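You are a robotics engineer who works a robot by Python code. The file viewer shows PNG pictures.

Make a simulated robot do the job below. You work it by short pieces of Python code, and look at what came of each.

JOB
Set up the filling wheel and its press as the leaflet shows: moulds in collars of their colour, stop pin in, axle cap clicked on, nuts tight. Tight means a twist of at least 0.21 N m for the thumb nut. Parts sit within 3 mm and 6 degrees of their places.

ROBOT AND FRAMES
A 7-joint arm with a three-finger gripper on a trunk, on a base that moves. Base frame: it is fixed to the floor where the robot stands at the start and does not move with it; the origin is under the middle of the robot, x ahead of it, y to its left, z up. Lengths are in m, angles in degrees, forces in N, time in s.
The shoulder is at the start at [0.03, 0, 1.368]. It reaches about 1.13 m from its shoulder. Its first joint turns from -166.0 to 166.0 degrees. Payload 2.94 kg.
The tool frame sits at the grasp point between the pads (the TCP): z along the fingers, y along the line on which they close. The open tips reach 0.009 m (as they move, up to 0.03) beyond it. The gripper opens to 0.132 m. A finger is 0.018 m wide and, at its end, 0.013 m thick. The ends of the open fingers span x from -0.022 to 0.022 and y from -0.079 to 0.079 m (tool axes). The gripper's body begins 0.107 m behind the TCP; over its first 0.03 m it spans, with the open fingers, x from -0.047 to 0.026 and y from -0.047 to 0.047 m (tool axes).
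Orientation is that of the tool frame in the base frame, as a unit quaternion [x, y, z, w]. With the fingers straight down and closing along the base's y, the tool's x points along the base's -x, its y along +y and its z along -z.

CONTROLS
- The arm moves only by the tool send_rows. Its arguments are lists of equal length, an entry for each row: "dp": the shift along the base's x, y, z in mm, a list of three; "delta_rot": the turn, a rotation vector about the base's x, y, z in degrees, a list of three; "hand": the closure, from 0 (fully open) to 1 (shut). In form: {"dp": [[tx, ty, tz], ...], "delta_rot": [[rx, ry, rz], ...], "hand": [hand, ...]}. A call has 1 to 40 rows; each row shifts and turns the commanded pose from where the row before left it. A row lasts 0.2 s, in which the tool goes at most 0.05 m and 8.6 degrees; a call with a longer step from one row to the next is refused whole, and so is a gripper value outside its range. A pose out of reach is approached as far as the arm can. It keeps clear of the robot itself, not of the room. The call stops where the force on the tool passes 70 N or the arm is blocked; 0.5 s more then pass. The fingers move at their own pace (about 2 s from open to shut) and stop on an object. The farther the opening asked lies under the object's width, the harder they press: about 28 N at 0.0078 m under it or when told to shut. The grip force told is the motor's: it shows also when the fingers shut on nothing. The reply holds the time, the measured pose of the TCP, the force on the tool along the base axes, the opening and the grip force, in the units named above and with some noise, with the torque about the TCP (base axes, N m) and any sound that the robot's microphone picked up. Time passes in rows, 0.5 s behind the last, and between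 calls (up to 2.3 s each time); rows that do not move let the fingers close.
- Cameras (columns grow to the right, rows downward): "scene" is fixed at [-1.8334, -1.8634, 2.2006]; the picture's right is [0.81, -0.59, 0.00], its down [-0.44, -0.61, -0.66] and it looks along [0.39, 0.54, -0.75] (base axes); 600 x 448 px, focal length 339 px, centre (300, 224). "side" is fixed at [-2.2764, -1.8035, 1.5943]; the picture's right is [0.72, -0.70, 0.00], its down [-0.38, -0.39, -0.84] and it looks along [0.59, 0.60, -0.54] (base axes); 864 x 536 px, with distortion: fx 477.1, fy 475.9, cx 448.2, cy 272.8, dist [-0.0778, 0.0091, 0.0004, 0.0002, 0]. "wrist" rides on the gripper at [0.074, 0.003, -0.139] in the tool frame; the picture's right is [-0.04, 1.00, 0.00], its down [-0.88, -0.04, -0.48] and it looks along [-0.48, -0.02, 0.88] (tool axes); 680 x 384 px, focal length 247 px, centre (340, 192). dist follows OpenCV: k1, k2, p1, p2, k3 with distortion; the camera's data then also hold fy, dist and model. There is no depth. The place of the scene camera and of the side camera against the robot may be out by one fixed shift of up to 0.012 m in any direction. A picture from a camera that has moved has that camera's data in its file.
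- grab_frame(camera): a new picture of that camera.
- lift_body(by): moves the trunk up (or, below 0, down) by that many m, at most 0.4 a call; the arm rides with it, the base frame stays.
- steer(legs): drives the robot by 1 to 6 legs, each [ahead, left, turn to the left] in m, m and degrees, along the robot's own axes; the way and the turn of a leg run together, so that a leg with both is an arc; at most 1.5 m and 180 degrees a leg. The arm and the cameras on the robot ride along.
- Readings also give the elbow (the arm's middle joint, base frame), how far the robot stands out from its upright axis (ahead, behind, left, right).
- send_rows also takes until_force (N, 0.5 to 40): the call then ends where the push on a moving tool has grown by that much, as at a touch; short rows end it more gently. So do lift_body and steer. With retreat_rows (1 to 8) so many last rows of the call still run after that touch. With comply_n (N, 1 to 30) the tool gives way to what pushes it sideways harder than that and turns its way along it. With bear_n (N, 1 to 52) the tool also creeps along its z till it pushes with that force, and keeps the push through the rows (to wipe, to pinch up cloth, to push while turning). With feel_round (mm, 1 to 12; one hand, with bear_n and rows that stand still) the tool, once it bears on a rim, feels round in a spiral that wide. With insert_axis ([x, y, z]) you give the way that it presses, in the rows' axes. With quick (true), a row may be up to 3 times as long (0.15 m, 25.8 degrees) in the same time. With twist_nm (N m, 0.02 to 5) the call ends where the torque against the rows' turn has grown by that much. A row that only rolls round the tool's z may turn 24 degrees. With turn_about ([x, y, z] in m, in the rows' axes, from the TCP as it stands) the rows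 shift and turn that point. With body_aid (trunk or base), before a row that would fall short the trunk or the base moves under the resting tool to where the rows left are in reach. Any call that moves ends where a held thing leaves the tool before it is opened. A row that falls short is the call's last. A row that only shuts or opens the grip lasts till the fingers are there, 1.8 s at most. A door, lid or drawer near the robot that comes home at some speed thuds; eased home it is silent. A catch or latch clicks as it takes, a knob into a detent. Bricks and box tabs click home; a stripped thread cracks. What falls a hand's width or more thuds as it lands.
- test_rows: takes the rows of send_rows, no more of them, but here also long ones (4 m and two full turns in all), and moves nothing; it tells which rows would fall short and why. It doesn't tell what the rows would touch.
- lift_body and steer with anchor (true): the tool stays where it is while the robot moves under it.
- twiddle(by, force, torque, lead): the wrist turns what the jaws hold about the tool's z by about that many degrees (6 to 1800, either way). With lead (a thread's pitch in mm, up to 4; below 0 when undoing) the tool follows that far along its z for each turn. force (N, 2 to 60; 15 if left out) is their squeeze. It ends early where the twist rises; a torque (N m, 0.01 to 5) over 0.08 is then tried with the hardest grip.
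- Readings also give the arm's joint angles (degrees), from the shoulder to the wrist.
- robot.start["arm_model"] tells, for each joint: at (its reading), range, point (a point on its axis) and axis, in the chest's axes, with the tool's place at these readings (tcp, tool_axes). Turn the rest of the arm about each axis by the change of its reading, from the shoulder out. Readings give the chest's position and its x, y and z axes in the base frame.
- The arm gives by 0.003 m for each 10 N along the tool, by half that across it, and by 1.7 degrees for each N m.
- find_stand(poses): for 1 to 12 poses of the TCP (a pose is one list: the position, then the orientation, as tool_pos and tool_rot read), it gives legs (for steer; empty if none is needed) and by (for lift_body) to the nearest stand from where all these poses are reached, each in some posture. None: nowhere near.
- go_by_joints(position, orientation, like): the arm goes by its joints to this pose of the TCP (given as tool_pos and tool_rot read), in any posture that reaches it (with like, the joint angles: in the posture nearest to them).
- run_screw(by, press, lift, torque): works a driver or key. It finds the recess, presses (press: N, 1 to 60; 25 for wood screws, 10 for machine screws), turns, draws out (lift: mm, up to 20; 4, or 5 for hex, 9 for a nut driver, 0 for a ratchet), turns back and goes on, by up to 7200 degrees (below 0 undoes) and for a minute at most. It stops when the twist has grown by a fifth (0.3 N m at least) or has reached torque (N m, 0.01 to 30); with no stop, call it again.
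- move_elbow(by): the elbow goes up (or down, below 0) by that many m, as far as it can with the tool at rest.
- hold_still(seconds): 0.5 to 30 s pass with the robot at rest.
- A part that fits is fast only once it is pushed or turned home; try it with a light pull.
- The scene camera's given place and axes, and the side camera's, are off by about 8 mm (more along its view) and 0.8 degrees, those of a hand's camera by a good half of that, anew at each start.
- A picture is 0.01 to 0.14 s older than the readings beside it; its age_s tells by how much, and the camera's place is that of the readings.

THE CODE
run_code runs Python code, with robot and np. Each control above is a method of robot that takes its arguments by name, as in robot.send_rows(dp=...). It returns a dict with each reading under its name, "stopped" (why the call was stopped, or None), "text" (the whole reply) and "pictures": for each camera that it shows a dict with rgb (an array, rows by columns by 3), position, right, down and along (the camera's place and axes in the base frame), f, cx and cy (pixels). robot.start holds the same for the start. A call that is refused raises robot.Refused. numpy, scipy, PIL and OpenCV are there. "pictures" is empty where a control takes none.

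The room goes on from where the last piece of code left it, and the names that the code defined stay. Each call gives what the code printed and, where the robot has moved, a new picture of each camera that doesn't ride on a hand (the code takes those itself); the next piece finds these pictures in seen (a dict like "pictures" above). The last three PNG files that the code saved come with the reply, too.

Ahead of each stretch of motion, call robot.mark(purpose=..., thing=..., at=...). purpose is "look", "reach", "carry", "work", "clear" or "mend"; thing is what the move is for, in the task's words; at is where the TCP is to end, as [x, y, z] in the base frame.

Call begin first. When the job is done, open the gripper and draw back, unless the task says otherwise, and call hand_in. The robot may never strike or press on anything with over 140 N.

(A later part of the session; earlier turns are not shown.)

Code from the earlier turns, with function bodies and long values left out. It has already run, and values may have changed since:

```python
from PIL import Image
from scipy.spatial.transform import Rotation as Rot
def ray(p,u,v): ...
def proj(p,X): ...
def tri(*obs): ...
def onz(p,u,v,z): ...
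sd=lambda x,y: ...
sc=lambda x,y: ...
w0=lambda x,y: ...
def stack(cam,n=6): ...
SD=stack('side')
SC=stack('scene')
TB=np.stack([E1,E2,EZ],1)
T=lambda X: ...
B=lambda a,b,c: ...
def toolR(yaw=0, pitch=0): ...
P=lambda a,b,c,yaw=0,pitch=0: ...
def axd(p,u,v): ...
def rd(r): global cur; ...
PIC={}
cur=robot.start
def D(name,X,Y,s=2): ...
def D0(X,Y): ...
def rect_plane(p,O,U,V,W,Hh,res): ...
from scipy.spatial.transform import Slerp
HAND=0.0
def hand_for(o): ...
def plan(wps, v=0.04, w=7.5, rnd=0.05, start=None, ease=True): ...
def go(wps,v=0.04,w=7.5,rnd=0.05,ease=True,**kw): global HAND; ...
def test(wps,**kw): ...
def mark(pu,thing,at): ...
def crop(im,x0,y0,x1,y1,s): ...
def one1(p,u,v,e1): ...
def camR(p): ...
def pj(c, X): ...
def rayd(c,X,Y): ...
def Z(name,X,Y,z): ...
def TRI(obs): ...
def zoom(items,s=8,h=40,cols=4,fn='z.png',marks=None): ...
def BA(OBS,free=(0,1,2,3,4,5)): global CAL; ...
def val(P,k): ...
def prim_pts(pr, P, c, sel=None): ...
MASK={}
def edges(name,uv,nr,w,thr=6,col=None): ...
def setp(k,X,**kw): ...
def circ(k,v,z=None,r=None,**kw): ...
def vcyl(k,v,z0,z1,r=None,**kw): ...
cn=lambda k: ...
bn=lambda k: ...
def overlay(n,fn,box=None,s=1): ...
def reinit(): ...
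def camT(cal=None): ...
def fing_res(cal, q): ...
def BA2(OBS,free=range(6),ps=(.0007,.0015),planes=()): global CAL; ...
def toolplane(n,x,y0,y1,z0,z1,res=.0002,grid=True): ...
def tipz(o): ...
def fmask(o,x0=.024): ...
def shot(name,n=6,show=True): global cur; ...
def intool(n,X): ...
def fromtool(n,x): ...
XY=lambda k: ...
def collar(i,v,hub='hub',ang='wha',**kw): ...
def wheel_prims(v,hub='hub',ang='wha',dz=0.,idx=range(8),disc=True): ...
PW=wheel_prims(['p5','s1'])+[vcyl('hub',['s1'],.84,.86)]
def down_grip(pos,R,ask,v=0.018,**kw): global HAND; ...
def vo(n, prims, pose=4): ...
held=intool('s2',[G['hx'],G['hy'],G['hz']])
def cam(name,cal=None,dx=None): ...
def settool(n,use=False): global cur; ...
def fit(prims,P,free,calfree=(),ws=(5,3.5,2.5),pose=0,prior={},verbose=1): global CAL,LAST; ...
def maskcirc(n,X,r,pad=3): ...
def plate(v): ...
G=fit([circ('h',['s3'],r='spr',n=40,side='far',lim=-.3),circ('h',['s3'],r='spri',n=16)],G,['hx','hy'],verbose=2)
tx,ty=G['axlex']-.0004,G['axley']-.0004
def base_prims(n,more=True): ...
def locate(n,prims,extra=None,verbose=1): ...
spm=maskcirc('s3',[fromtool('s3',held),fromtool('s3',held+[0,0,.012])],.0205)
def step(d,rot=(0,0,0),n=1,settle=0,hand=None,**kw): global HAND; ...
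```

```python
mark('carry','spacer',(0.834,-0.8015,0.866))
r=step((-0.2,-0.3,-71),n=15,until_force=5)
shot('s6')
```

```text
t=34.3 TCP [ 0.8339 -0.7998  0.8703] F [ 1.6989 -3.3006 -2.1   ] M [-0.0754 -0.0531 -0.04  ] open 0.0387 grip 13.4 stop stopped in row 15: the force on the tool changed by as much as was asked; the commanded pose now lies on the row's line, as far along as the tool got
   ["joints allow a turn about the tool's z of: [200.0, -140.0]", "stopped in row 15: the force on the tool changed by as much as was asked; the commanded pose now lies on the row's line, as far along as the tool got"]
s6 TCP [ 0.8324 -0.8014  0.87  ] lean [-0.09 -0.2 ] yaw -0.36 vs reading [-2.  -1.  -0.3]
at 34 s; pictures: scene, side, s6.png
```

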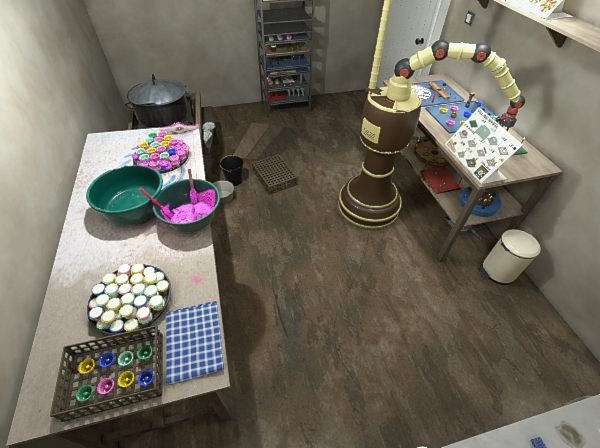

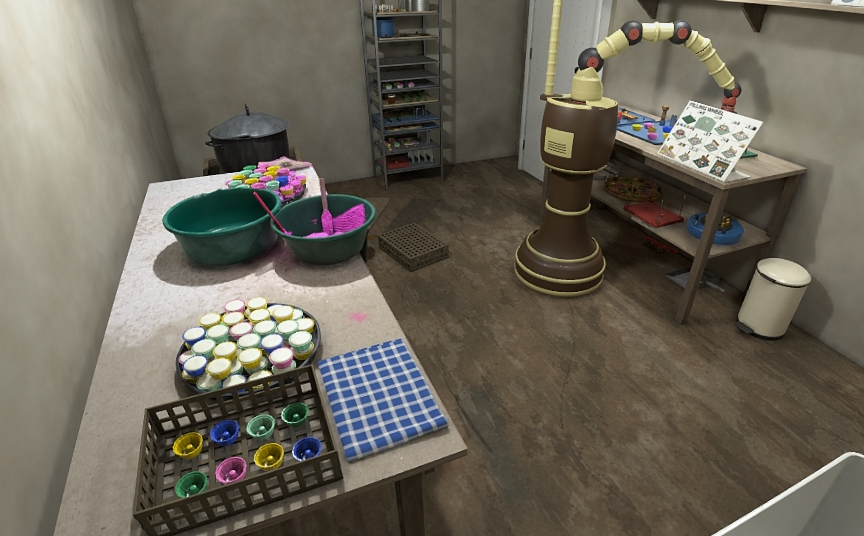

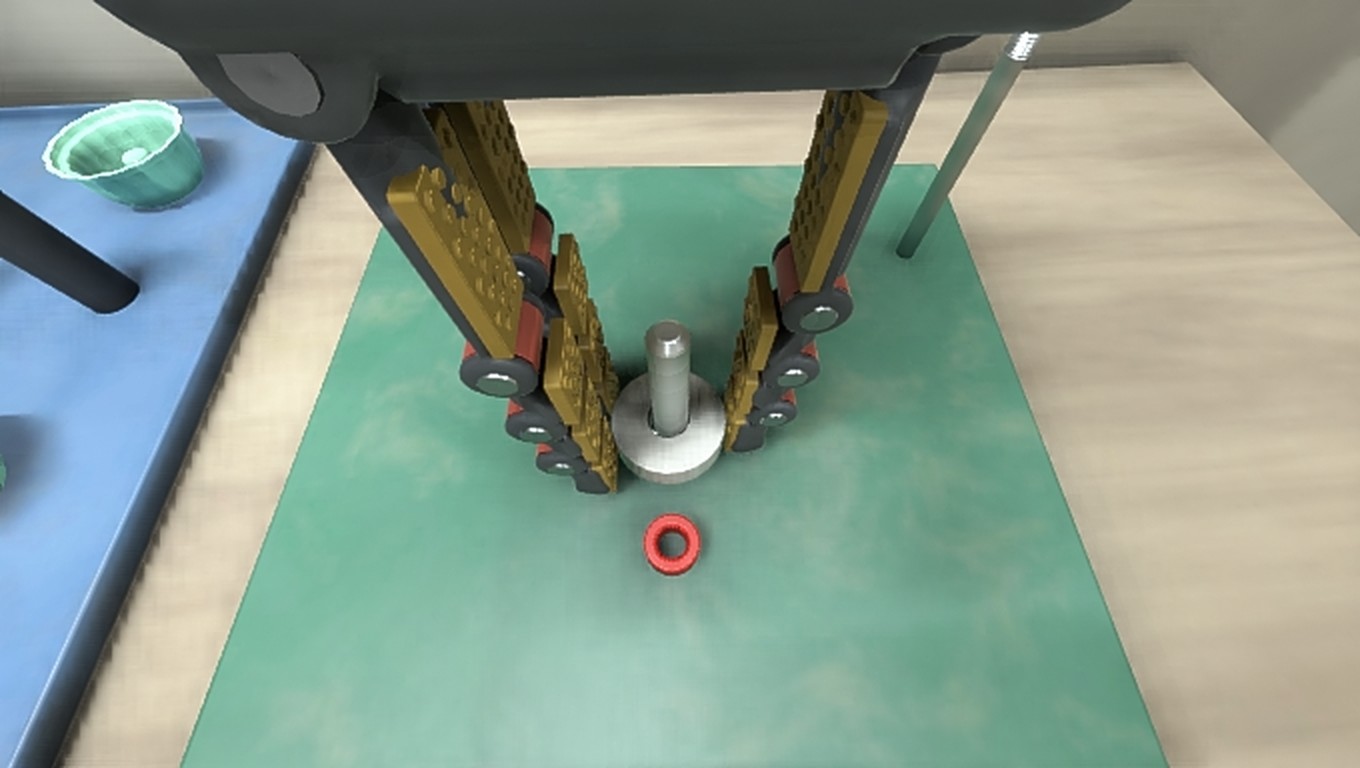

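```python
locate('s6',base_prims('s6',False)[:-1]+[vcyl('slB',['s6'],.83,.85,r='slr')],spm)
r=step((0.6,-1.1,-1),n=1)
r=step((0,0,-5.5),n=3,until_force=4)
shot('s7',show=False);locate('s7',base_prims('s7',False)[:-1]+[vcyl('slB',['s7'],.83,.85,r='slr')],spm)
print('axle top',TRI({'s6':(668,333),'p4':(1129,449),'p3':(613,465)}))
zoom([('s6',668,400),('s7',668,400),('s7',672,540)],s=5,h=45,cols=3)
```

```text
points 103, rms 0.40
{'s6': [0.54, 0.92, -0.12, -0.08, 0.01, 0.01]}
s6 located TCP [ 0.8329 -0.8007  0.8699] lean [-0.1  -0.28] yaw -0.35
t=34.6 TCP [ 0.8339 -0.7998  0.8703] F [ 1.8071 -1.7391  0.5   ] M [-0.0385 -0.0377 -0.02  ] open 0.0387 grip 13.0 stop None
   ["joints allow a turn about the tool's z of: [200.0, -140.0]"]
t=36.0 TCP [ 0.834  -0.8022  0.8655] F [-0.6228  0.7156  1.4   ] M [ 0.0338 -0.0292  0.02  ] open 0.0387 grip 13.1 stop stopped in row 3: the force on the tool changed by as much as was asked; the commanded pose now lies on the row's line, as far along as the tool got
   ["joints allow a turn about the tool's z of: [200.0, -140.0]", "stopped in row 3: the force on the tool changed by as much as was asked; the commanded pose now lies on the row's line, as far along as the tool got"]
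s7 TCP [ 0.8343 -0.802   0.8671] lean [-0.22 -0.08] yaw -0.28 vs reading [0.4 0.1 1.6]
points 103, rms 0.32
{'s7': [-0.57, 0.53, -0.72, -0.04, 0.01, -0.04]}
s7 located TCP [ 0.8337 -0.8016  0.8664] lean [-0.23 -0.12] yaw -0.32
axle top [ 0.8348 -0.8015  0.8983]
at 36 s; pictures: scene, side, z.png
```

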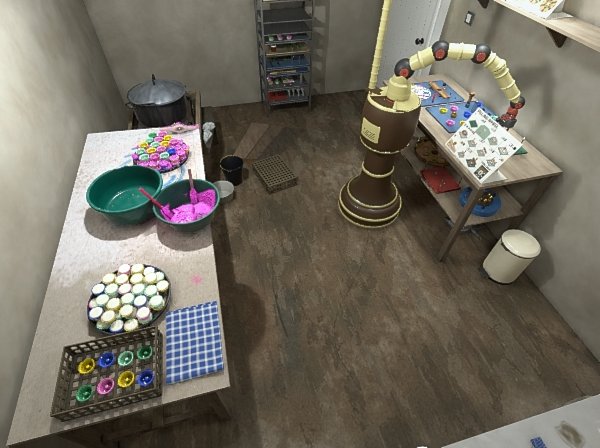

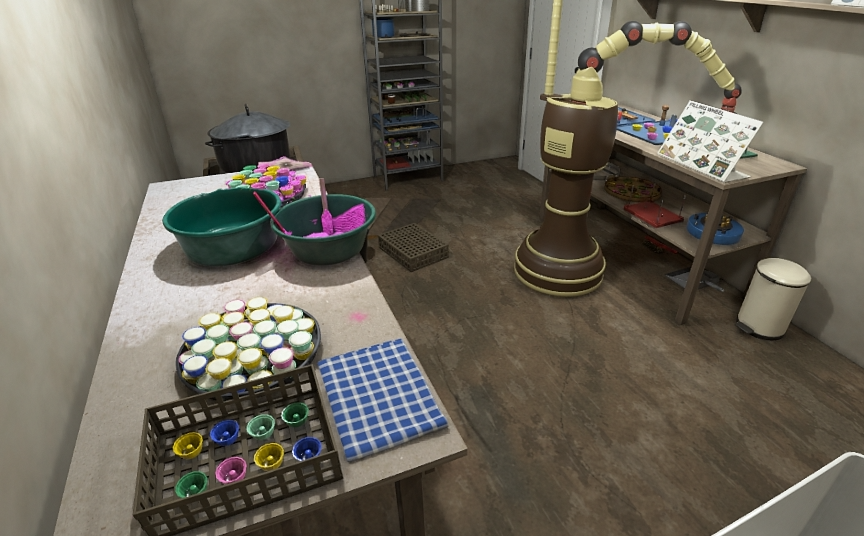

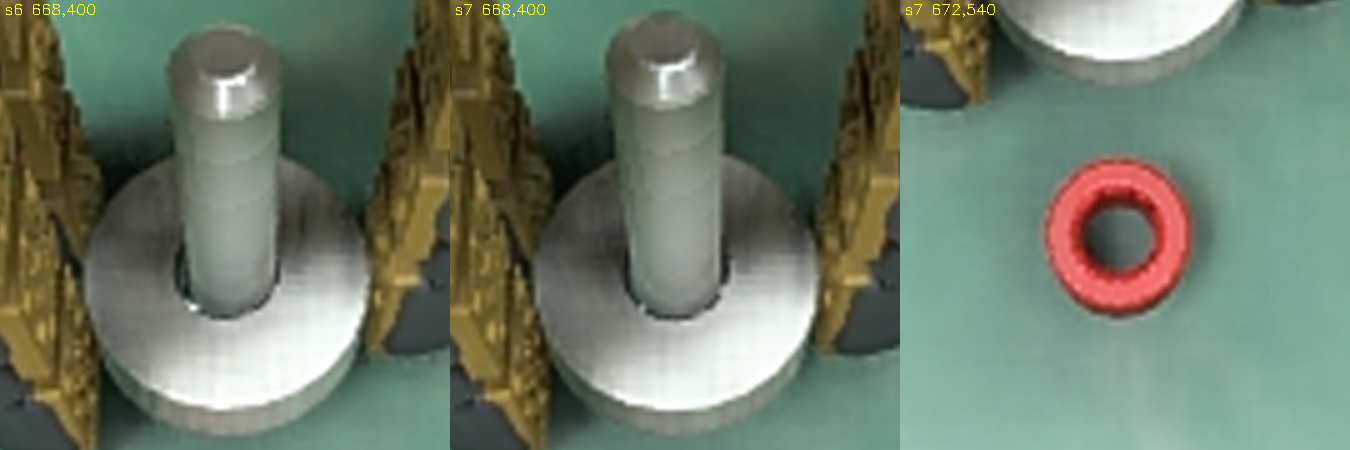

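```python
def plan(wps,v=0.04,w=7.5,rnd=0.05,start=None,ease=True,settle=0):
    p0=np.array(cur['tool_pos']) if start is None else start[0];R0=Rot.from_quat(cur['tool_rot']) if start is None else start[1]
    Ps=[p0];Rs=[R0];Hs=[HAND]
    for q in wps:
        q=tuple(q)+(None,)*(3-len(q))
        Ps.append(TB@np.array(q[0],float));Rs.append(q[1] if q[1] is not None else Rs[-1]);Hs.append(q[2] if q[2] is not None else Hs[-1])
    Ps=np.array(Ps)
    c=[max(np.linalg.norm(Ps[i+1]-Ps[i])/v,np.degrees((Rs[i+1]*Rs[i].inv()).magnitude())/w,1e-3) for i in range(len(Ps)-1)]
    S=np.r_[0,np.cumsum(c)];tot=S[-1];rn=np.broadcast_to(rnd,(max(len(Ps)-2,0),)) 
    def pos(s):
        for i in range(1,len(Ps)-1):
            a=min(rn[i-1]/v,c[i-1]*.5,c[i]*.5)
            if abs(s-S[i])<a:
                t=(s-S[i]+a)/(2*a);A=Ps[i]+(Ps[i-1]-Ps[i])*a/c[i-1];C=Ps[i]+(Ps[i+1]-Ps[i])*a/c[i]
                return (1-t)**2*A+2*t*(1-t)*Ps[i]+t*t*C
        return np.array([np.interp(s,S,Ps[:,k]) for k in range(3)])
    if ease and tot>=4: a0=[.3,.7];a1=[.8,.55,.3,.1];wt=np.r_[a0,np.ones(max(int(np.ceil(tot-2.75)),0)),a1]
    elif ease and tot>=1: wt=np.r_[.5,np.ones(int(np.ceil(tot-1))),.6,.2]
    else: wt=np.ones(int(np.ceil(tot)))
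    ss=np.cumsum(wt)/wt.sum()*tot;sl=Slerp(S,Rot.concatenate(Rs))
    dp=[];dr=[];hh=[];pp=p0;RR=R0
    for s in ss:
        s=min(s,tot);p=pos(s);R=sl(s);dp.append([float(x) for x in (p-pp)*1000]);dr.append([float(x) for x in np.degrees((R*RR.inv()).as_rotvec())]);pp=p;RR=R
        hh.append(float(Hs[min(np.searchsorted(S,s-1e-9),len(Hs)-1)]))
    return dict(dp=dp+[[0,0,0]]*settle,delta_rot=dr+[[0,0,0]]*settle,hand=hh+[hh[-1]]*settle)
def go(wps,v=0.04,w=7.5,rnd=0.05,ease=True,settle=0,first=None,**kw):
    global HAND
    if first is not None: HAND=hand_for(first)
    rows=plan(wps,v,w,rnd,ease=ease,settle=settle)
    if first is not None: rows=dict(dp=[[0,0,0]]+rows['dp'],delta_rot=[[0,0,0]]+rows['delta_rot'],hand=[HAND]+rows['hand'])
    HAND=rows['hand'][-1]
    r=rd(robot.send_rows(**rows,**kw));print('   rows',len(rows['dp']),'off target',((T(r['tool_pos'])-np.array(wps[-1][0]))*1000).round(1),'j',r['joint angles']);return r
def rd(r):
    global cur
    cur=r;F=TB.T@np.array(r.get('mean force',r['ft_force']))
    print('t=%.1f'%r['clock'],'TCP',T(r['tool_pos']),'F',F.round(1),'M',(TB.T@np.array(r['moment'])).round(2),'open',r['opening'],'grip',r['grip_force'],'stop',r['stopped'])
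    ex=[l for l in r['text'].split('\n') if l.split(':')[0] not in('clock','tool_pos','tool_rot','ft_force','moment','opening','grip_force','joint angles','elbow','trunk travel left (down, up)','robot x, y, heading','stands out','chest position','chest axes','mean force',"joints allow a turn about the tool's z of") and l!=r['stopped']]
    if ex: print('  ',ex)
    return r
tang=np.degrees(np.arctan2(G['socky']-G['axley'],G['sockx']-G['axlex']));wang=np.degrees(G['wha']*10);WY=(wang-tang)%360;print(tang,wang,WY)
mark('clear','spacer',(0.834,-0.8015,0.95))
step((0,0,0),hand=hand_for(.052))
mark('reach','wheel',(G['hubx'],G['huby'],0.872))
go([((0.834,-0.8015,0.985),toolR(0)),((0.76,-0.55,1.0),toolR(12)),((G['hubx']+.01,G['huby']-.04,0.97),toolR(WY-2),hand_for(.048)),((G['hubx'],G['huby'],0.915),toolR(WY))],rnd=[.045,.1,.04],settle=2)
shot('w1')
```

```text
177.88430137602262 -138.56537910826557 43.550319515711806
t=36.8 TCP [ 0.8332 -0.8008  0.867 ] F [0.  0.1 0.2] M [0.04 0.03 0.01] open 0.0521 grip 0.0 stop None
t=43.7 TCP [ 0.6123 -0.0143  0.9141] F [-0.   0.1  0.1] M [-0.02  0.04  0.01] open 0.0478 grip 0.1 stop None
   rows 30 off target [-0.1 -0.5 -0.9] j [-22.6, 29.6, 34.6, 81.3, -0.5, 34.1, 2.1]
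w1 TCP [ 0.612  -0.0147  0.9146] lean [ 0.35 -0.12] yaw 43.87 vs reading [-0.4 -0.3  0.5]
at 44 s; pictures: scene, side, w1.png
```

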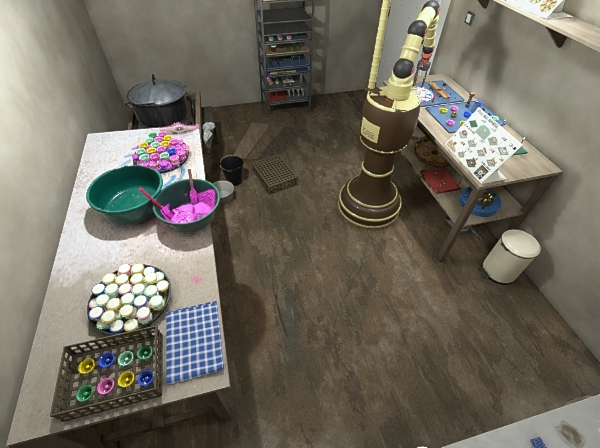

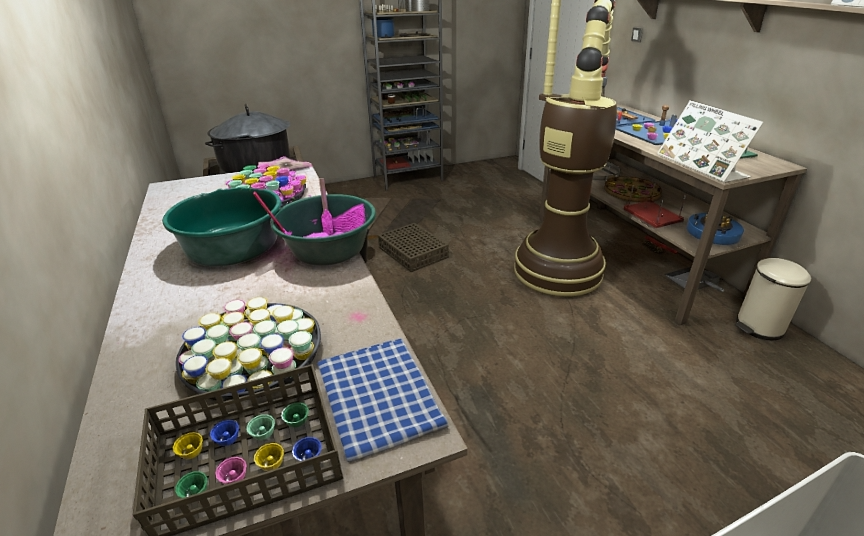

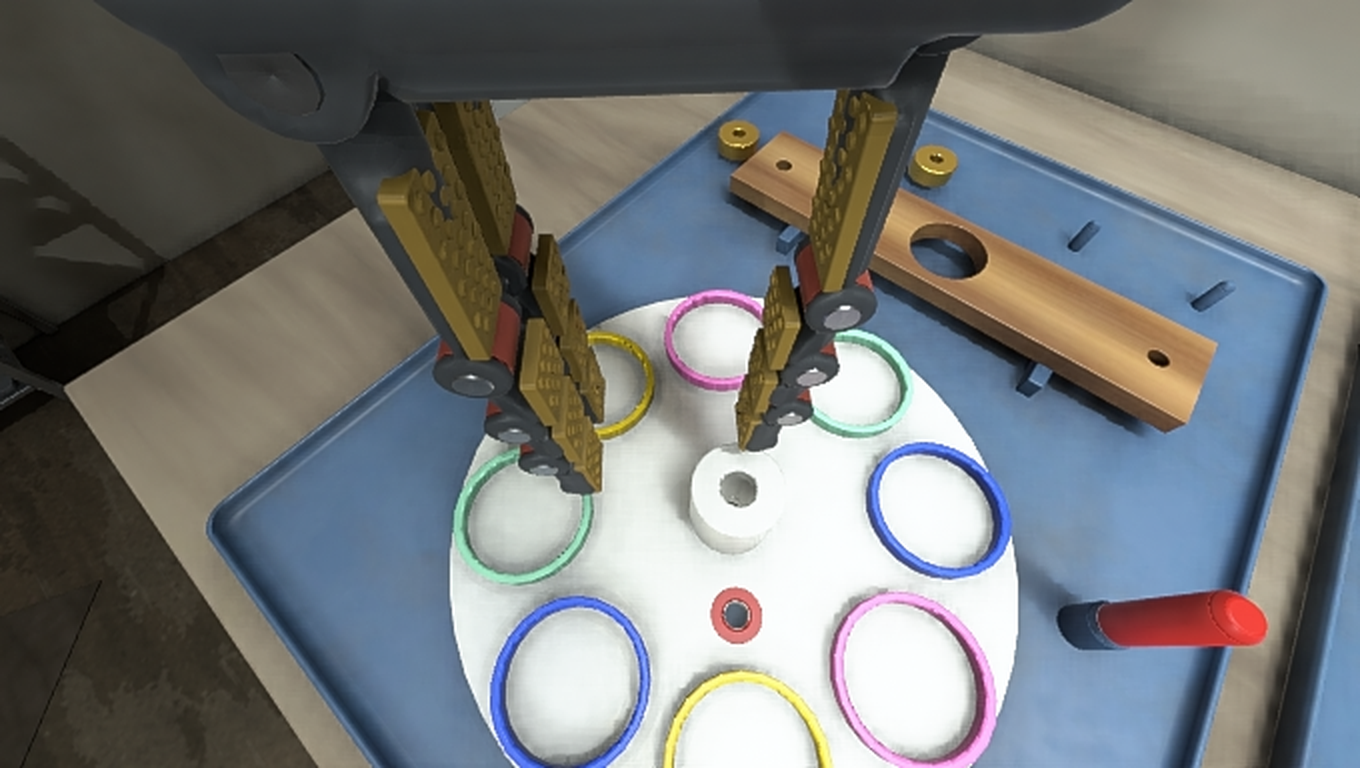

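```python
c=cam('w1')
for k,z,obs in[('hub','hubz',(738,489)),('bh','brz',(948,251)),('bh2','brz',(1159,358)),('bh1','brz',(784,165)),('n1','n1z',(936,158)),('pin','pinz',(1243,619))]:
    X=np.array([G[k+'x'],G[k+'y'],G[z]]);print(k,X,pj(c,X).round(1),obs,Z('w1',*obs,X[2]))
print(cur['text'])
s0=SD['rgb'];s1=seen['side']['rgb']
Image.fromarray(np.vstack([crop(s0,560,85,700,150,8),crop(s1,560,85,700,150,8)])).save('a.png')
Image.fromarray(np.hstack([crop(SC['rgb'],380,65,500,140,6),crop(seen['scene']['rgb'],380,65,500,140,6)])).save('b.png')
```

```text
hub [ 0.6125 -0.0138  0.8673] [669.8 445.4] (738, 489) [ 0.6165 -0.0449  0.8673]
bh [ 0.8041 -0.0456  0.8474] [947.2 249.6] (948, 251) [ 0.8034 -0.0464  0.8474]
bh2 [ 0.807  -0.1536  0.8474] [1156.2  357.2] (1159, 358) [ 0.8075 -0.1547  0.8474]
bh1 [0.8015 0.0623 0.8474] [784. 165.] (784, 165) [0.8016 0.0623 0.8474]
n1 [ 0.8826 -0.0007  0.8371] [932.7 159.4] (936, 158) [ 0.8854 -0.0016  0.8371]
pin [ 0.6775 -0.18    0.8904] [1235.3  611.7] (1243, 619) [ 0.6769 -0.1822  0.8904]
clock: 43.7
tool_pos: [0.5598, -0.2485, 0.9141]
tool_rot: [-0.184, 0.983, -0.003, 0.002]
ft_force: [-1.1, 0.4, 0.9]
mean force: [-0.01, 0.1, 0.1]
moment: [0.0, 0.04, 0.01]
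opening: 0.0478
grip_force: 0.1
joint angles: [-22.6, 29.6, 34.6, 81.3, -0.5, 34.1, 2.1]
elbow: [0.3055, -0.3555, 1.502]
joints allow a turn about the tool's z of: [170.0, -170.0]
trunk travel left (down, up): [-0.313, 0.227]
robot x, y, heading: [-0.0252, -0.4852, 0.4]
stands out: [0.652, 0.273, 0.292, 0.27]
chest position: [-0.0211, -0.481, 1.2484]
chest axes: [[1.0, 0.0073, -0.0051], [-0.0074, 1.0, -0.0028], [0.0051, 0.0028, 1.0]]
at 44 s; pictures: a.png, b.png
```

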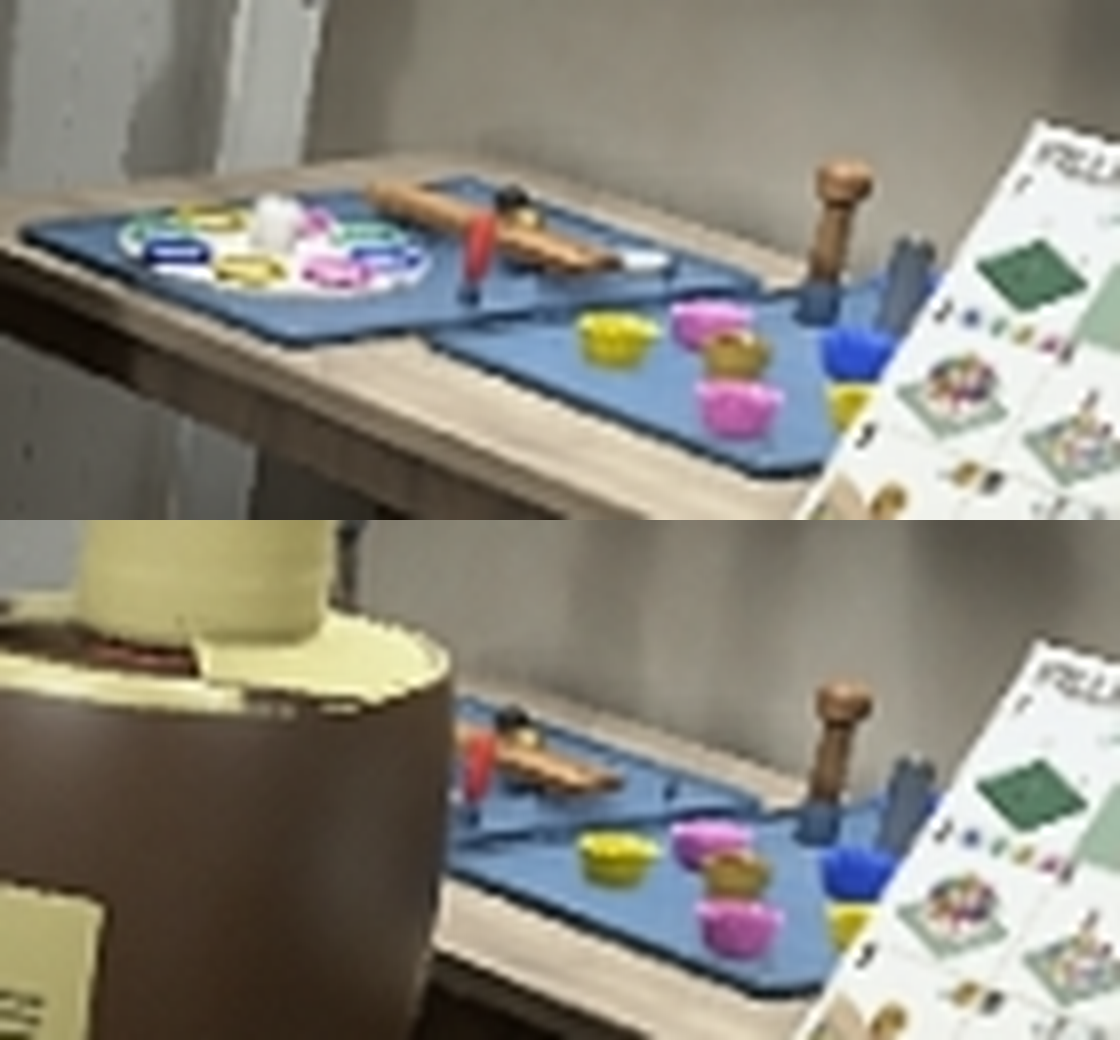

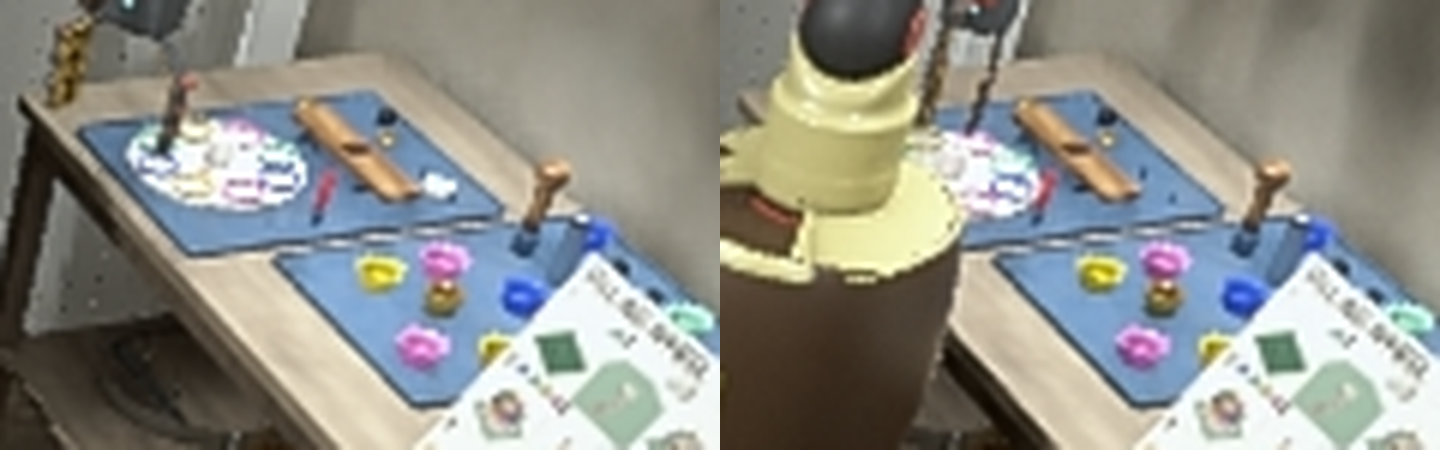

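```python
def tray1(n,bridge=True,pin=True,n1=True):
    v=[n];pr=[]
    if bridge: pr+=[circ('bh',v,z='brz',n=32),circ('bh2',v,z='brz',n=12),circ('bh1',v,z='brz',r='bh2r',n=12),dict(t='line',id='brF',a=bn('b2'),b=bn('b3'),v=v)]
    if pin: pr+=[vcyl('pin',v,.845,.88)]
    if n1: pr+=[circ('n1',v,side='far',n=24),circ('n1',v,r='n1ri',n=10)]
    return pr
locate('w1',tray1('w1'),verbose=2)
X=Z('w1',738,489,G['hubz']);Rr=Z('w1',736.5,615,G['redz']);G['h2x'],G['h2y']=X[:2];G['wha2']=np.arctan2(Rr[1]-X[1],Rr[0]-X[0])/10
G['dz']=0.
G=fit(wheel_prims(['w1'],'h2','wha2','dz'),G,['h2x','h2y','wha2','dz'],ws=(5,3,2.5))
wang=np.degrees(G['wha2']*10);WY=(wang-tang)%360;print(wang,WY)
setp('n2',TRI({'p5':(514,222),'w1':(738,133)}));print('nut2',G['n2x'],G['n2y'],G['n2z'])
overlay('w1','o.png',(430,270,1290,768),2)
```

```text
bh/w1:25:0.26 bh2/w1:12:0.38 bh1/w1:7:0.23 brF/w1:15:0.21 pinV/w1:20:0.39
{'w1': [1.11, 0.72, -0.76, 0.01, 0.01, 0.0]}
w1 located TCP [ 0.6131 -0.014   0.9138] lean [ 0.34 -0.1 ] yaw 43.87
h2x=0.6179(0.0) h2y=-0.0444(0.0) wha2=-0.2405(0.0) dz=-0.0000(0.1)
points 331, rms 0.69
-137.79189789221044 44.32380073176694
nut2 0.8191938386802705 0.11120212301073035 0.8378837046985604
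at 44 s; pictures: o.png
```

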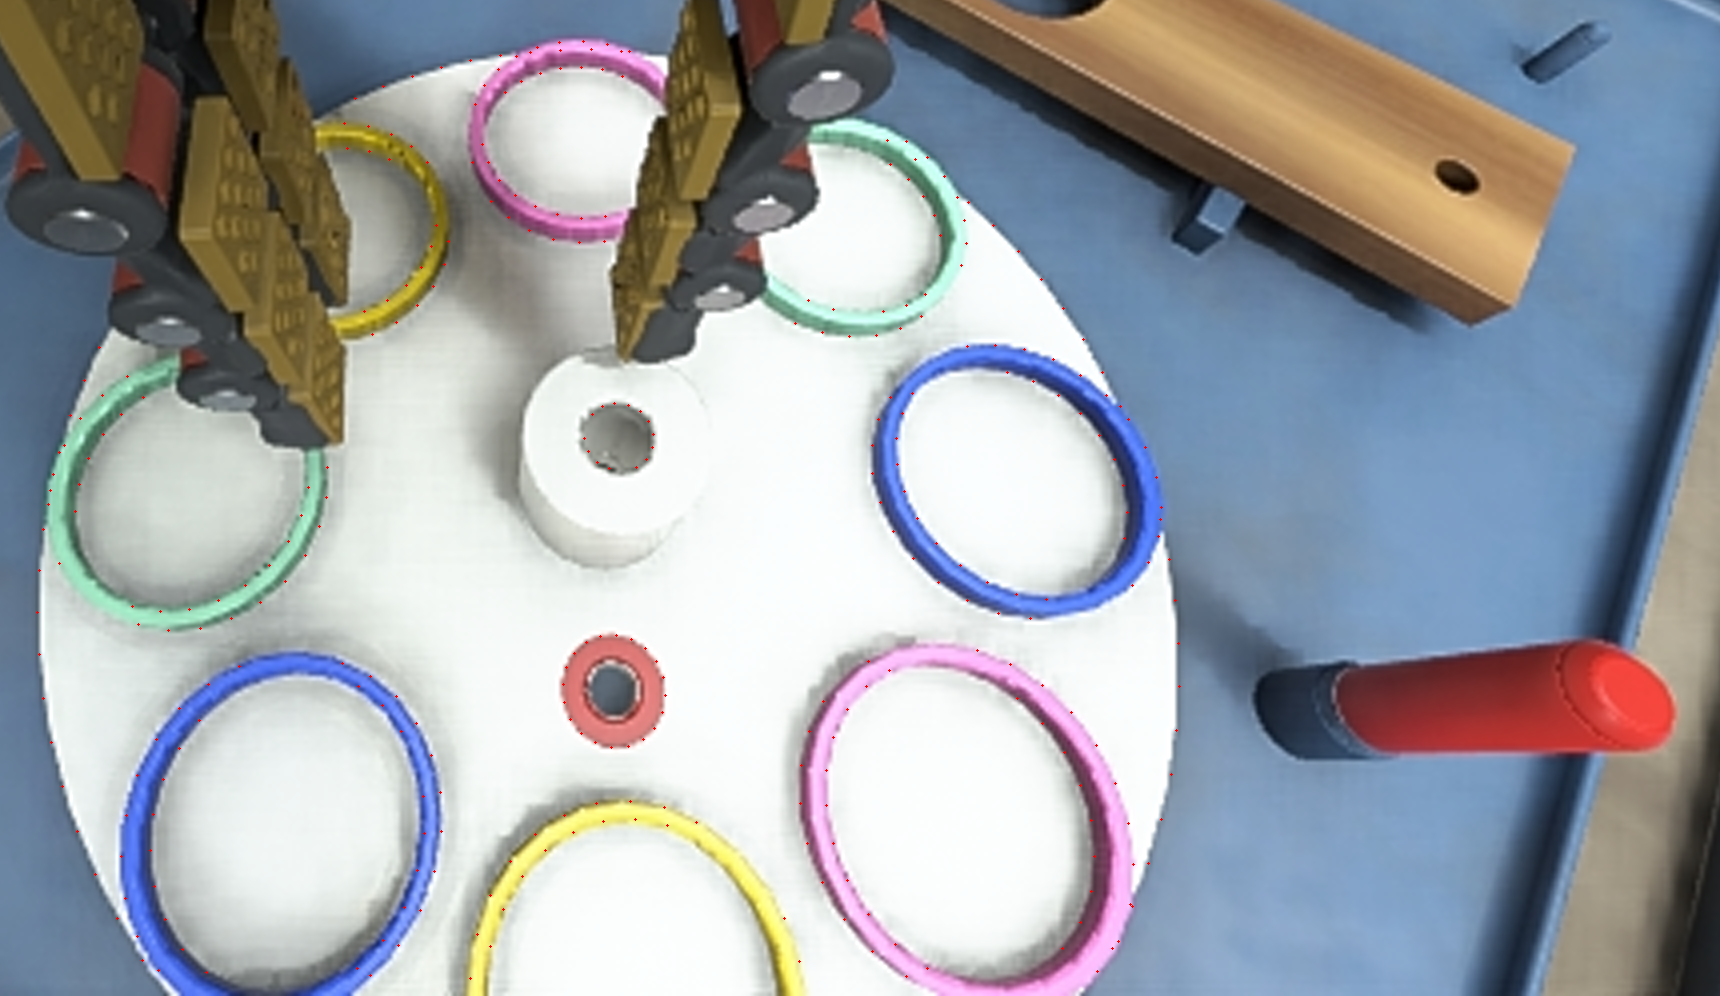

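```python
mark('reach','wheel',(G['h2x'],G['h2y'],0.872))
go([((G['h2x'],G['h2y'],0.908),toolR(WY))],v=.02,settle=1)
shot('w2',show=False);locate('w2',wheel_prims(['w2'],'h2','wha2'))
t=intool('w2',[G['h2x'],G['h2y'],G['hubz']]);print('hub in tool',t)
if np.hypot(*t[:2])<.003 and np.abs(PIC['w2']['dx'][:3]).max()<.003:
    down_grip((G['h2x'],G['h2y'],0.872),toolR(WY),0.024)
    shot('w3');locate('w3',wheel_prims(['w3'],'h2','wha2'));print('hub in tool',intool('w3',[G['h2x'],G['h2y'],G['hubz']]))
```

```text
t=44.7 TCP [ 0.617  -0.046   0.9084] F [-0.6 -0.2 -0.5] M [-0.01  0.01  0.02] open 0.0478 grip 0.0 stop None
   rows 5 off target [-0.9 -1.6  0.4] j [-20.0, 28.1, 35.9, 83.6, 0.1, 32.2, -1.1]
w2 TCP [ 0.6181 -0.046   0.9097] lean [-0.14 -0.03] yaw 43.90 vs reading [ 1.  -0.4  1.3]
points 322, rms 0.75
{'w2': [0.07, 0.41, -1.74, 0.0, -0.0, 0.06]}
w2 located TCP [ 0.6181 -0.0456  0.908 ] lean [-0.14 -0.03] yaw 43.96
hub in tool [-0.0007  0.0009  0.0407]
t=47.1 TCP [ 0.6159 -0.0448  0.8729] F [ 0.5 -0.1  0.2] M [-0.12 -0.05 -0.01] open 0.0347 grip 27.7 stop None
w3 TCP [ 0.6157 -0.0438  0.8728] lean [-0.08  0.16] yaw 44.52 vs reading [ 0.2  0.9 -0.1]
points 224, rms 1.25
{'w3': [0.75, -0.83, 2.02, -0.09, 0.07, -0.03]}
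w3 located TCP [ 0.6163 -0.0449  0.8746] lean [-0.15  0.07] yaw 44.50
hub in tool [-0.0015 -0.0008  0.0073]
at 47 s; pictures: scene, side, w3.png
```

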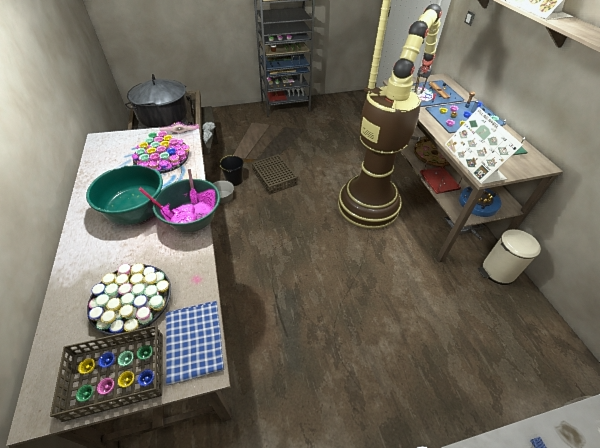

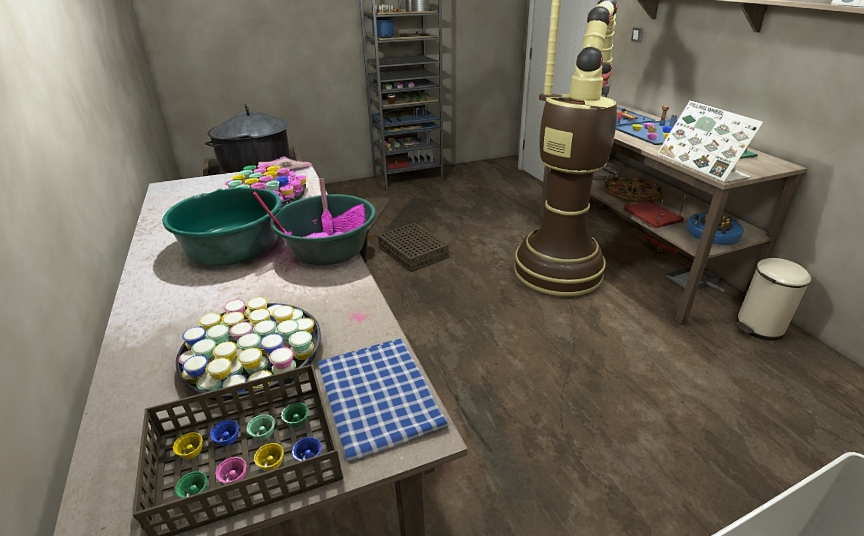

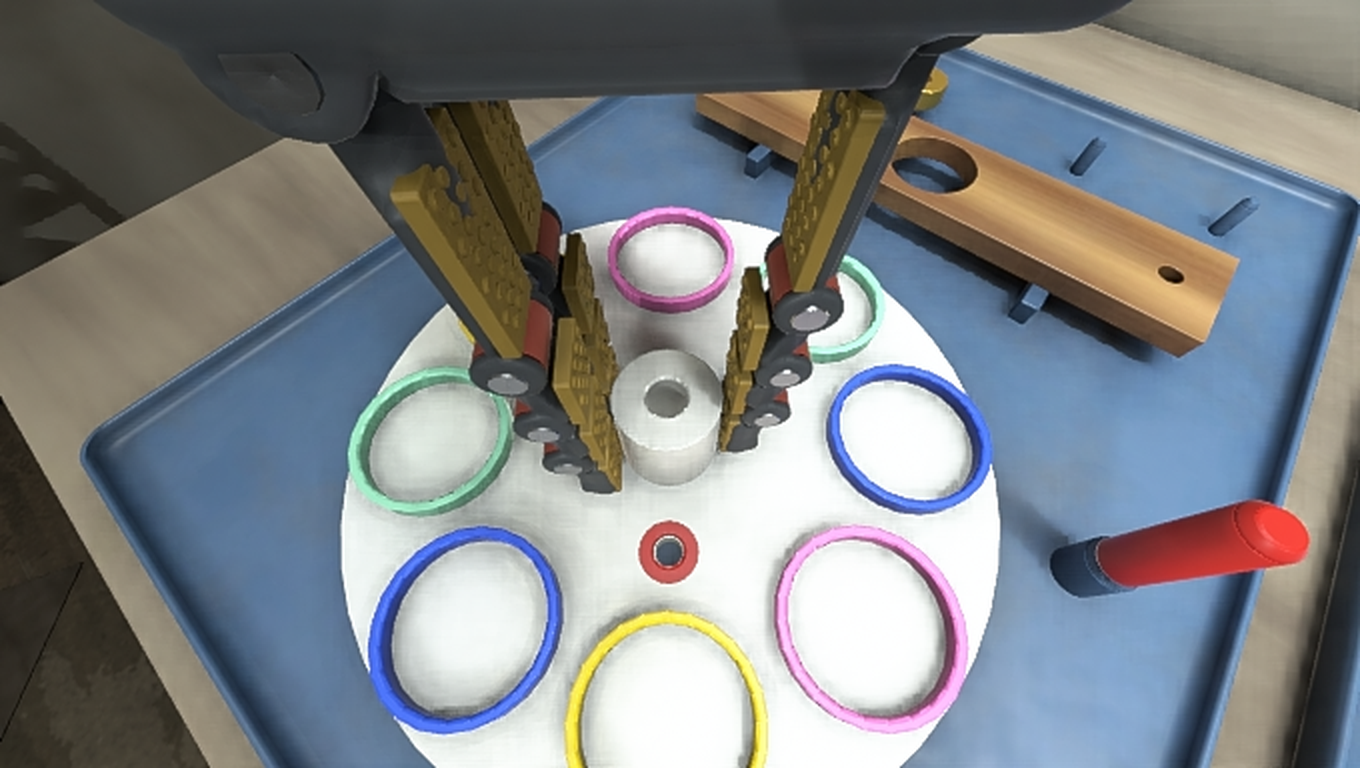

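```python
mark('carry','wheel',(G['axlex'],G['axley'],0.96))
go([((0.6163,-0.0449,1.01),toolR(WY)),((0.77,-0.42,1.035),toolR(20)),((G['axlex'],G['axley'],1.03),toolR(0)),((G['axlex'],G['axley'],0.962),toolR(0))],rnd=[.06,.15,.025],settle=3)
shot('w4')
```

```text
t=54.3 TCP [ 0.8359 -0.8016  0.9596] F [ 0.2 -0.2 -4.4] M [ 0.    0.   -0.02] open 0.0347 grip 28.1 stop None
   rows 32 off target [ 1.3 -0.3 -2.4] j [51.7, 44.4, 23.2, 60.6, -0.2, 51.5, -28.8]
w4 TCP [ 0.8348 -0.8009  0.9608] lean [-0.08 -0.09] yaw 0.12 vs reading [-0.7  1.1  1.2]
at 54 s; pictures: scene, side, w4.png
```

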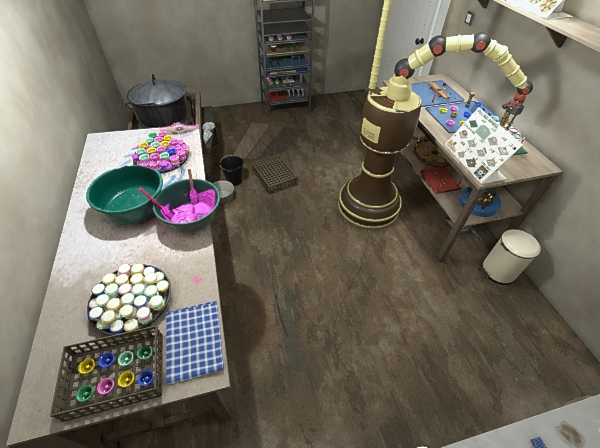

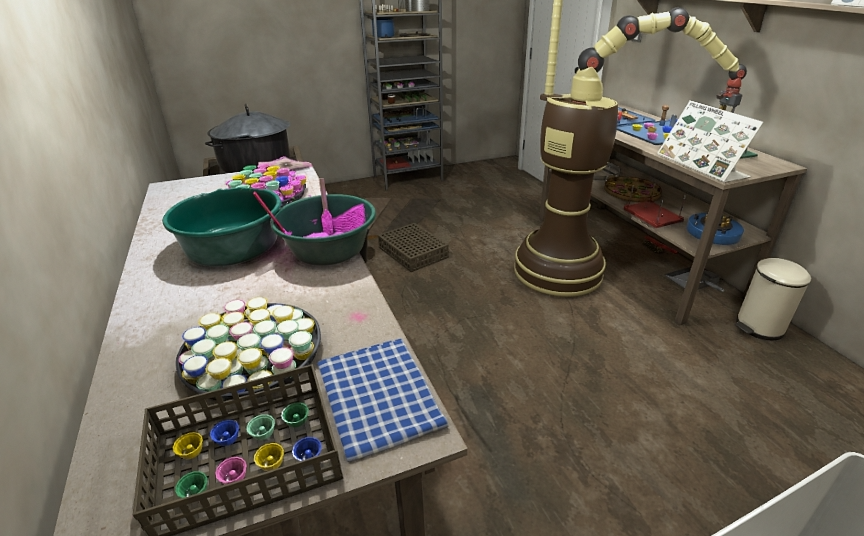

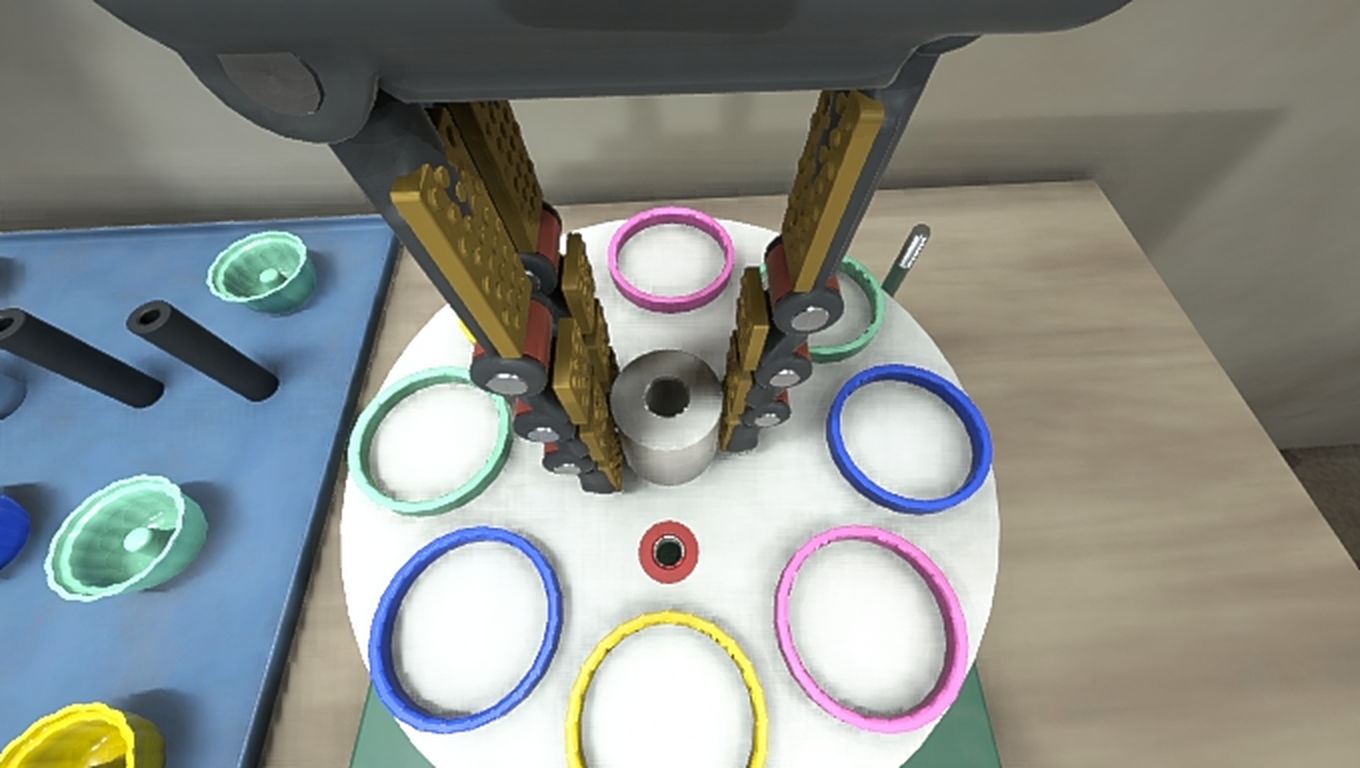

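```python
# refine wheel dimensions with the views in which it lay still
PW2=wheel_prims(['w1','w2'],'h2','wha2')
G=fit(PW+PW2+tray1('w1')+tray1('w2')+tray1('p5')+tray1('s1'),G,['hubx','huby','wha','h2x','h2y','wha2','hubz','hubri','whR','coz','whz','cor','cori','whr','redR','redz','redr'],pose=1,ws=(3,2.5))
def held_fit(n,prims,P,free=(),pose=1,rot=12):
    # own copy of the picture whose pose floats against the object's model: gives the object's tilt
    PIC[n+'@']={k:v for k,v in PIC[n].items()};MASK[n+'@']=MASK[n]
    return fit([dict(p,v=[n+'@']) for p in prims],P,list(free),pose=rot,ws=(4,3,2.5))
def side_prims(n):
    v=[n];return [circ('slB',v,z='slz',r='slr',side='far',n=20),circ('slB',v,z='slz',r='slri',n=12),vcyl('slB',v,.83,.89,r='slr'),vcyl('slA',v,.83,.89,r='slr'),circ('slA',v,z='slz',r='slri',n=12)]
wm=maskcirc('w4',[fromtool('w4',(0,0,.042)),fromtool('w4',(0,0,.05)),fromtool('w4',(0,0,.034))],.122,4)
locate('w4',[dict(p,n=60) for p in plate(['w4'])]+[vcyl('pR',['w4'],.88,.93)]+side_prims('w4')+[circ(k,['w4'],z='moz',r='mor',side='far',lim=-.2,w=.5) for k in('mint1','mint2')],wm,2)
X=fromtool('w4',(0,0,.0055));G['h3x'],G['h3y']=X[:2];G['dz3']=X[2]-G['hubz'];G['wha3']=np.radians(tang)/10
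G=fit(wheel_prims(['w4'],'h3','wha3','dz3'),G,['h3x','h3y','wha3','dz3'],ws=(5,3,2.5))
held_fit('w4',wheel_prims(['w4'],'h3','wha3','dz3'),G)
def obj_in_tool(n,X): return intool(n+'@',X)
wb=obj_in_tool('w4',[G['h3x'],G['h3y'],G['whz']-.007+G['dz3']]);wt=obj_in_tool('w4',[G['h3x'],G['h3y'],G['hubz']+G['dz3']]);wr=obj_in_tool('w4',[G['h3x']+G['redR']*np.cos(G['wha3']*10),G['h3y']+G['redR']*np.sin(G['wha3']*10),G['whz']-.007+G['dz3']])
print('bore bottom',wb,'top',wt,'red',wr);Xb=fromtool('w4',wb);Xt=fromtool('w4',wt);Xr=fromtool('w4',wr)
print('world bottom',Xb,'top',Xt,'angle',np.degrees(np.arctan2(*(Xr-Xb)[1::-1])),'want',tang,XY('axle'))
```

```text
hubx=0.6126(0.2) huby=-0.0139(0.2) wha=-0.2419(0.1) h2x=0.6178(0.1) h2y=-0.0441(0.1) wha2=-0.2405(0.0) hubz=0.8674(0.2) hubri=0.0069(0.1) whR=0.0893(0.1) coz=0.8387(0.2) whz=0.8312(0.2) cor=0.0289(0.0) cori=0.0258(0.0) whr=0.1210(0.1) redR=0.0411(0.1) redz=0.8311(0.2) redr=0.0103(0.0)
points 1544, rms 0.43
{'p5': [-0.16, 0.21, -0.26, 0.01, 0.01, -0.02], 's1': [-0.09, -0.27, 0.21, 0.01, 0.04, 0.03], 'w1': [1.17, 0.99, -0.47, 0.0, 0.05, -0.03], 'w2': [0.1, 0.65, -1.6, 0.02, 0.01, 0.04]}
plR/w4:6:0.31 plL/w4:5:0.16 pRV/w4:8:0.75 slB/w4:10:0.86 slB/w4:12:0.66 slBV/w4:20:0.12 slAV/w4:19:0.21 slA/w4:5:0.55 mint1/w4:23:0.85 mint2/w4:27:1.19
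{'w4': [0.12, -0.09, -0.86, -0.03, -0.02, 0.01]}
w4 located TCP [ 0.8349 -0.8011  0.96  ] lean [-0.06 -0.12] yaw 0.12
h3x=0.8357(0.0) h3y=-0.8007(0.0) wha3=0.3104(0.0) dz3=0.0870(0.0)
points 329, rms 0.65
points 333, rms 0.53
{'w4@': [-0.46, -0.83, -1.04, 0.17, -0.19, 0.02]}
bore bottom [-0.0008  0.0005  0.0489] top [-0.0009  0.0005  0.0057] red [0.0402 0.0021 0.0488]
world bottom [ 0.8357 -0.8007  0.9111] top [ 0.8358 -0.8005  0.9543] angle 177.82235280788996 want 177.88430137602262 [ 0.8346 -0.8013]
at 54 s; pictures: none, as the robot has not moved
```

```python
def rows(lst,**kw):
    # lst: (d in mm [table frame], n rows[, rot])
    dp=[];dr=[]
    for q in lst:
        d,n=q[:2];ro=q[2] if len(q)>2 else (0,0,0);dp+=[[float(x) for x in TB@np.array(d,float)/n]]*n;dr+=[[float(x) for x in TB@np.array(ro,float)/n]]*n
    return rd(robot.send_rows(dp=dp,delta_rot=dr,hand=[HAND]*len(dp),**kw))
mark('carry','wheel',(0.834,-0.8015,0.892))
rows([((-0.9,-0.7,-8),2),((0.9,-1.0,-63),13)],until_force=5)
shot('w5')
```

```text
t=57.6 TCP [ 0.835  -0.8027  0.9014] F [-0.9  1.3 -5. ] M [ 0.03  0.03 -0.02] open 0.0347 grip 27.8 stop stopped in row 14: the force on the tool changed by as much as was asked; the commanded pose now lies on the row's line, as far along as the tool got
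w5 TCP [ 0.8334 -0.8032  0.9026] lean [-0.19 -0.  ] yaw 0.12 vs reading [-1.7  0.1  1.2]
at 58 s; pictures: scene, side, w5.png
```

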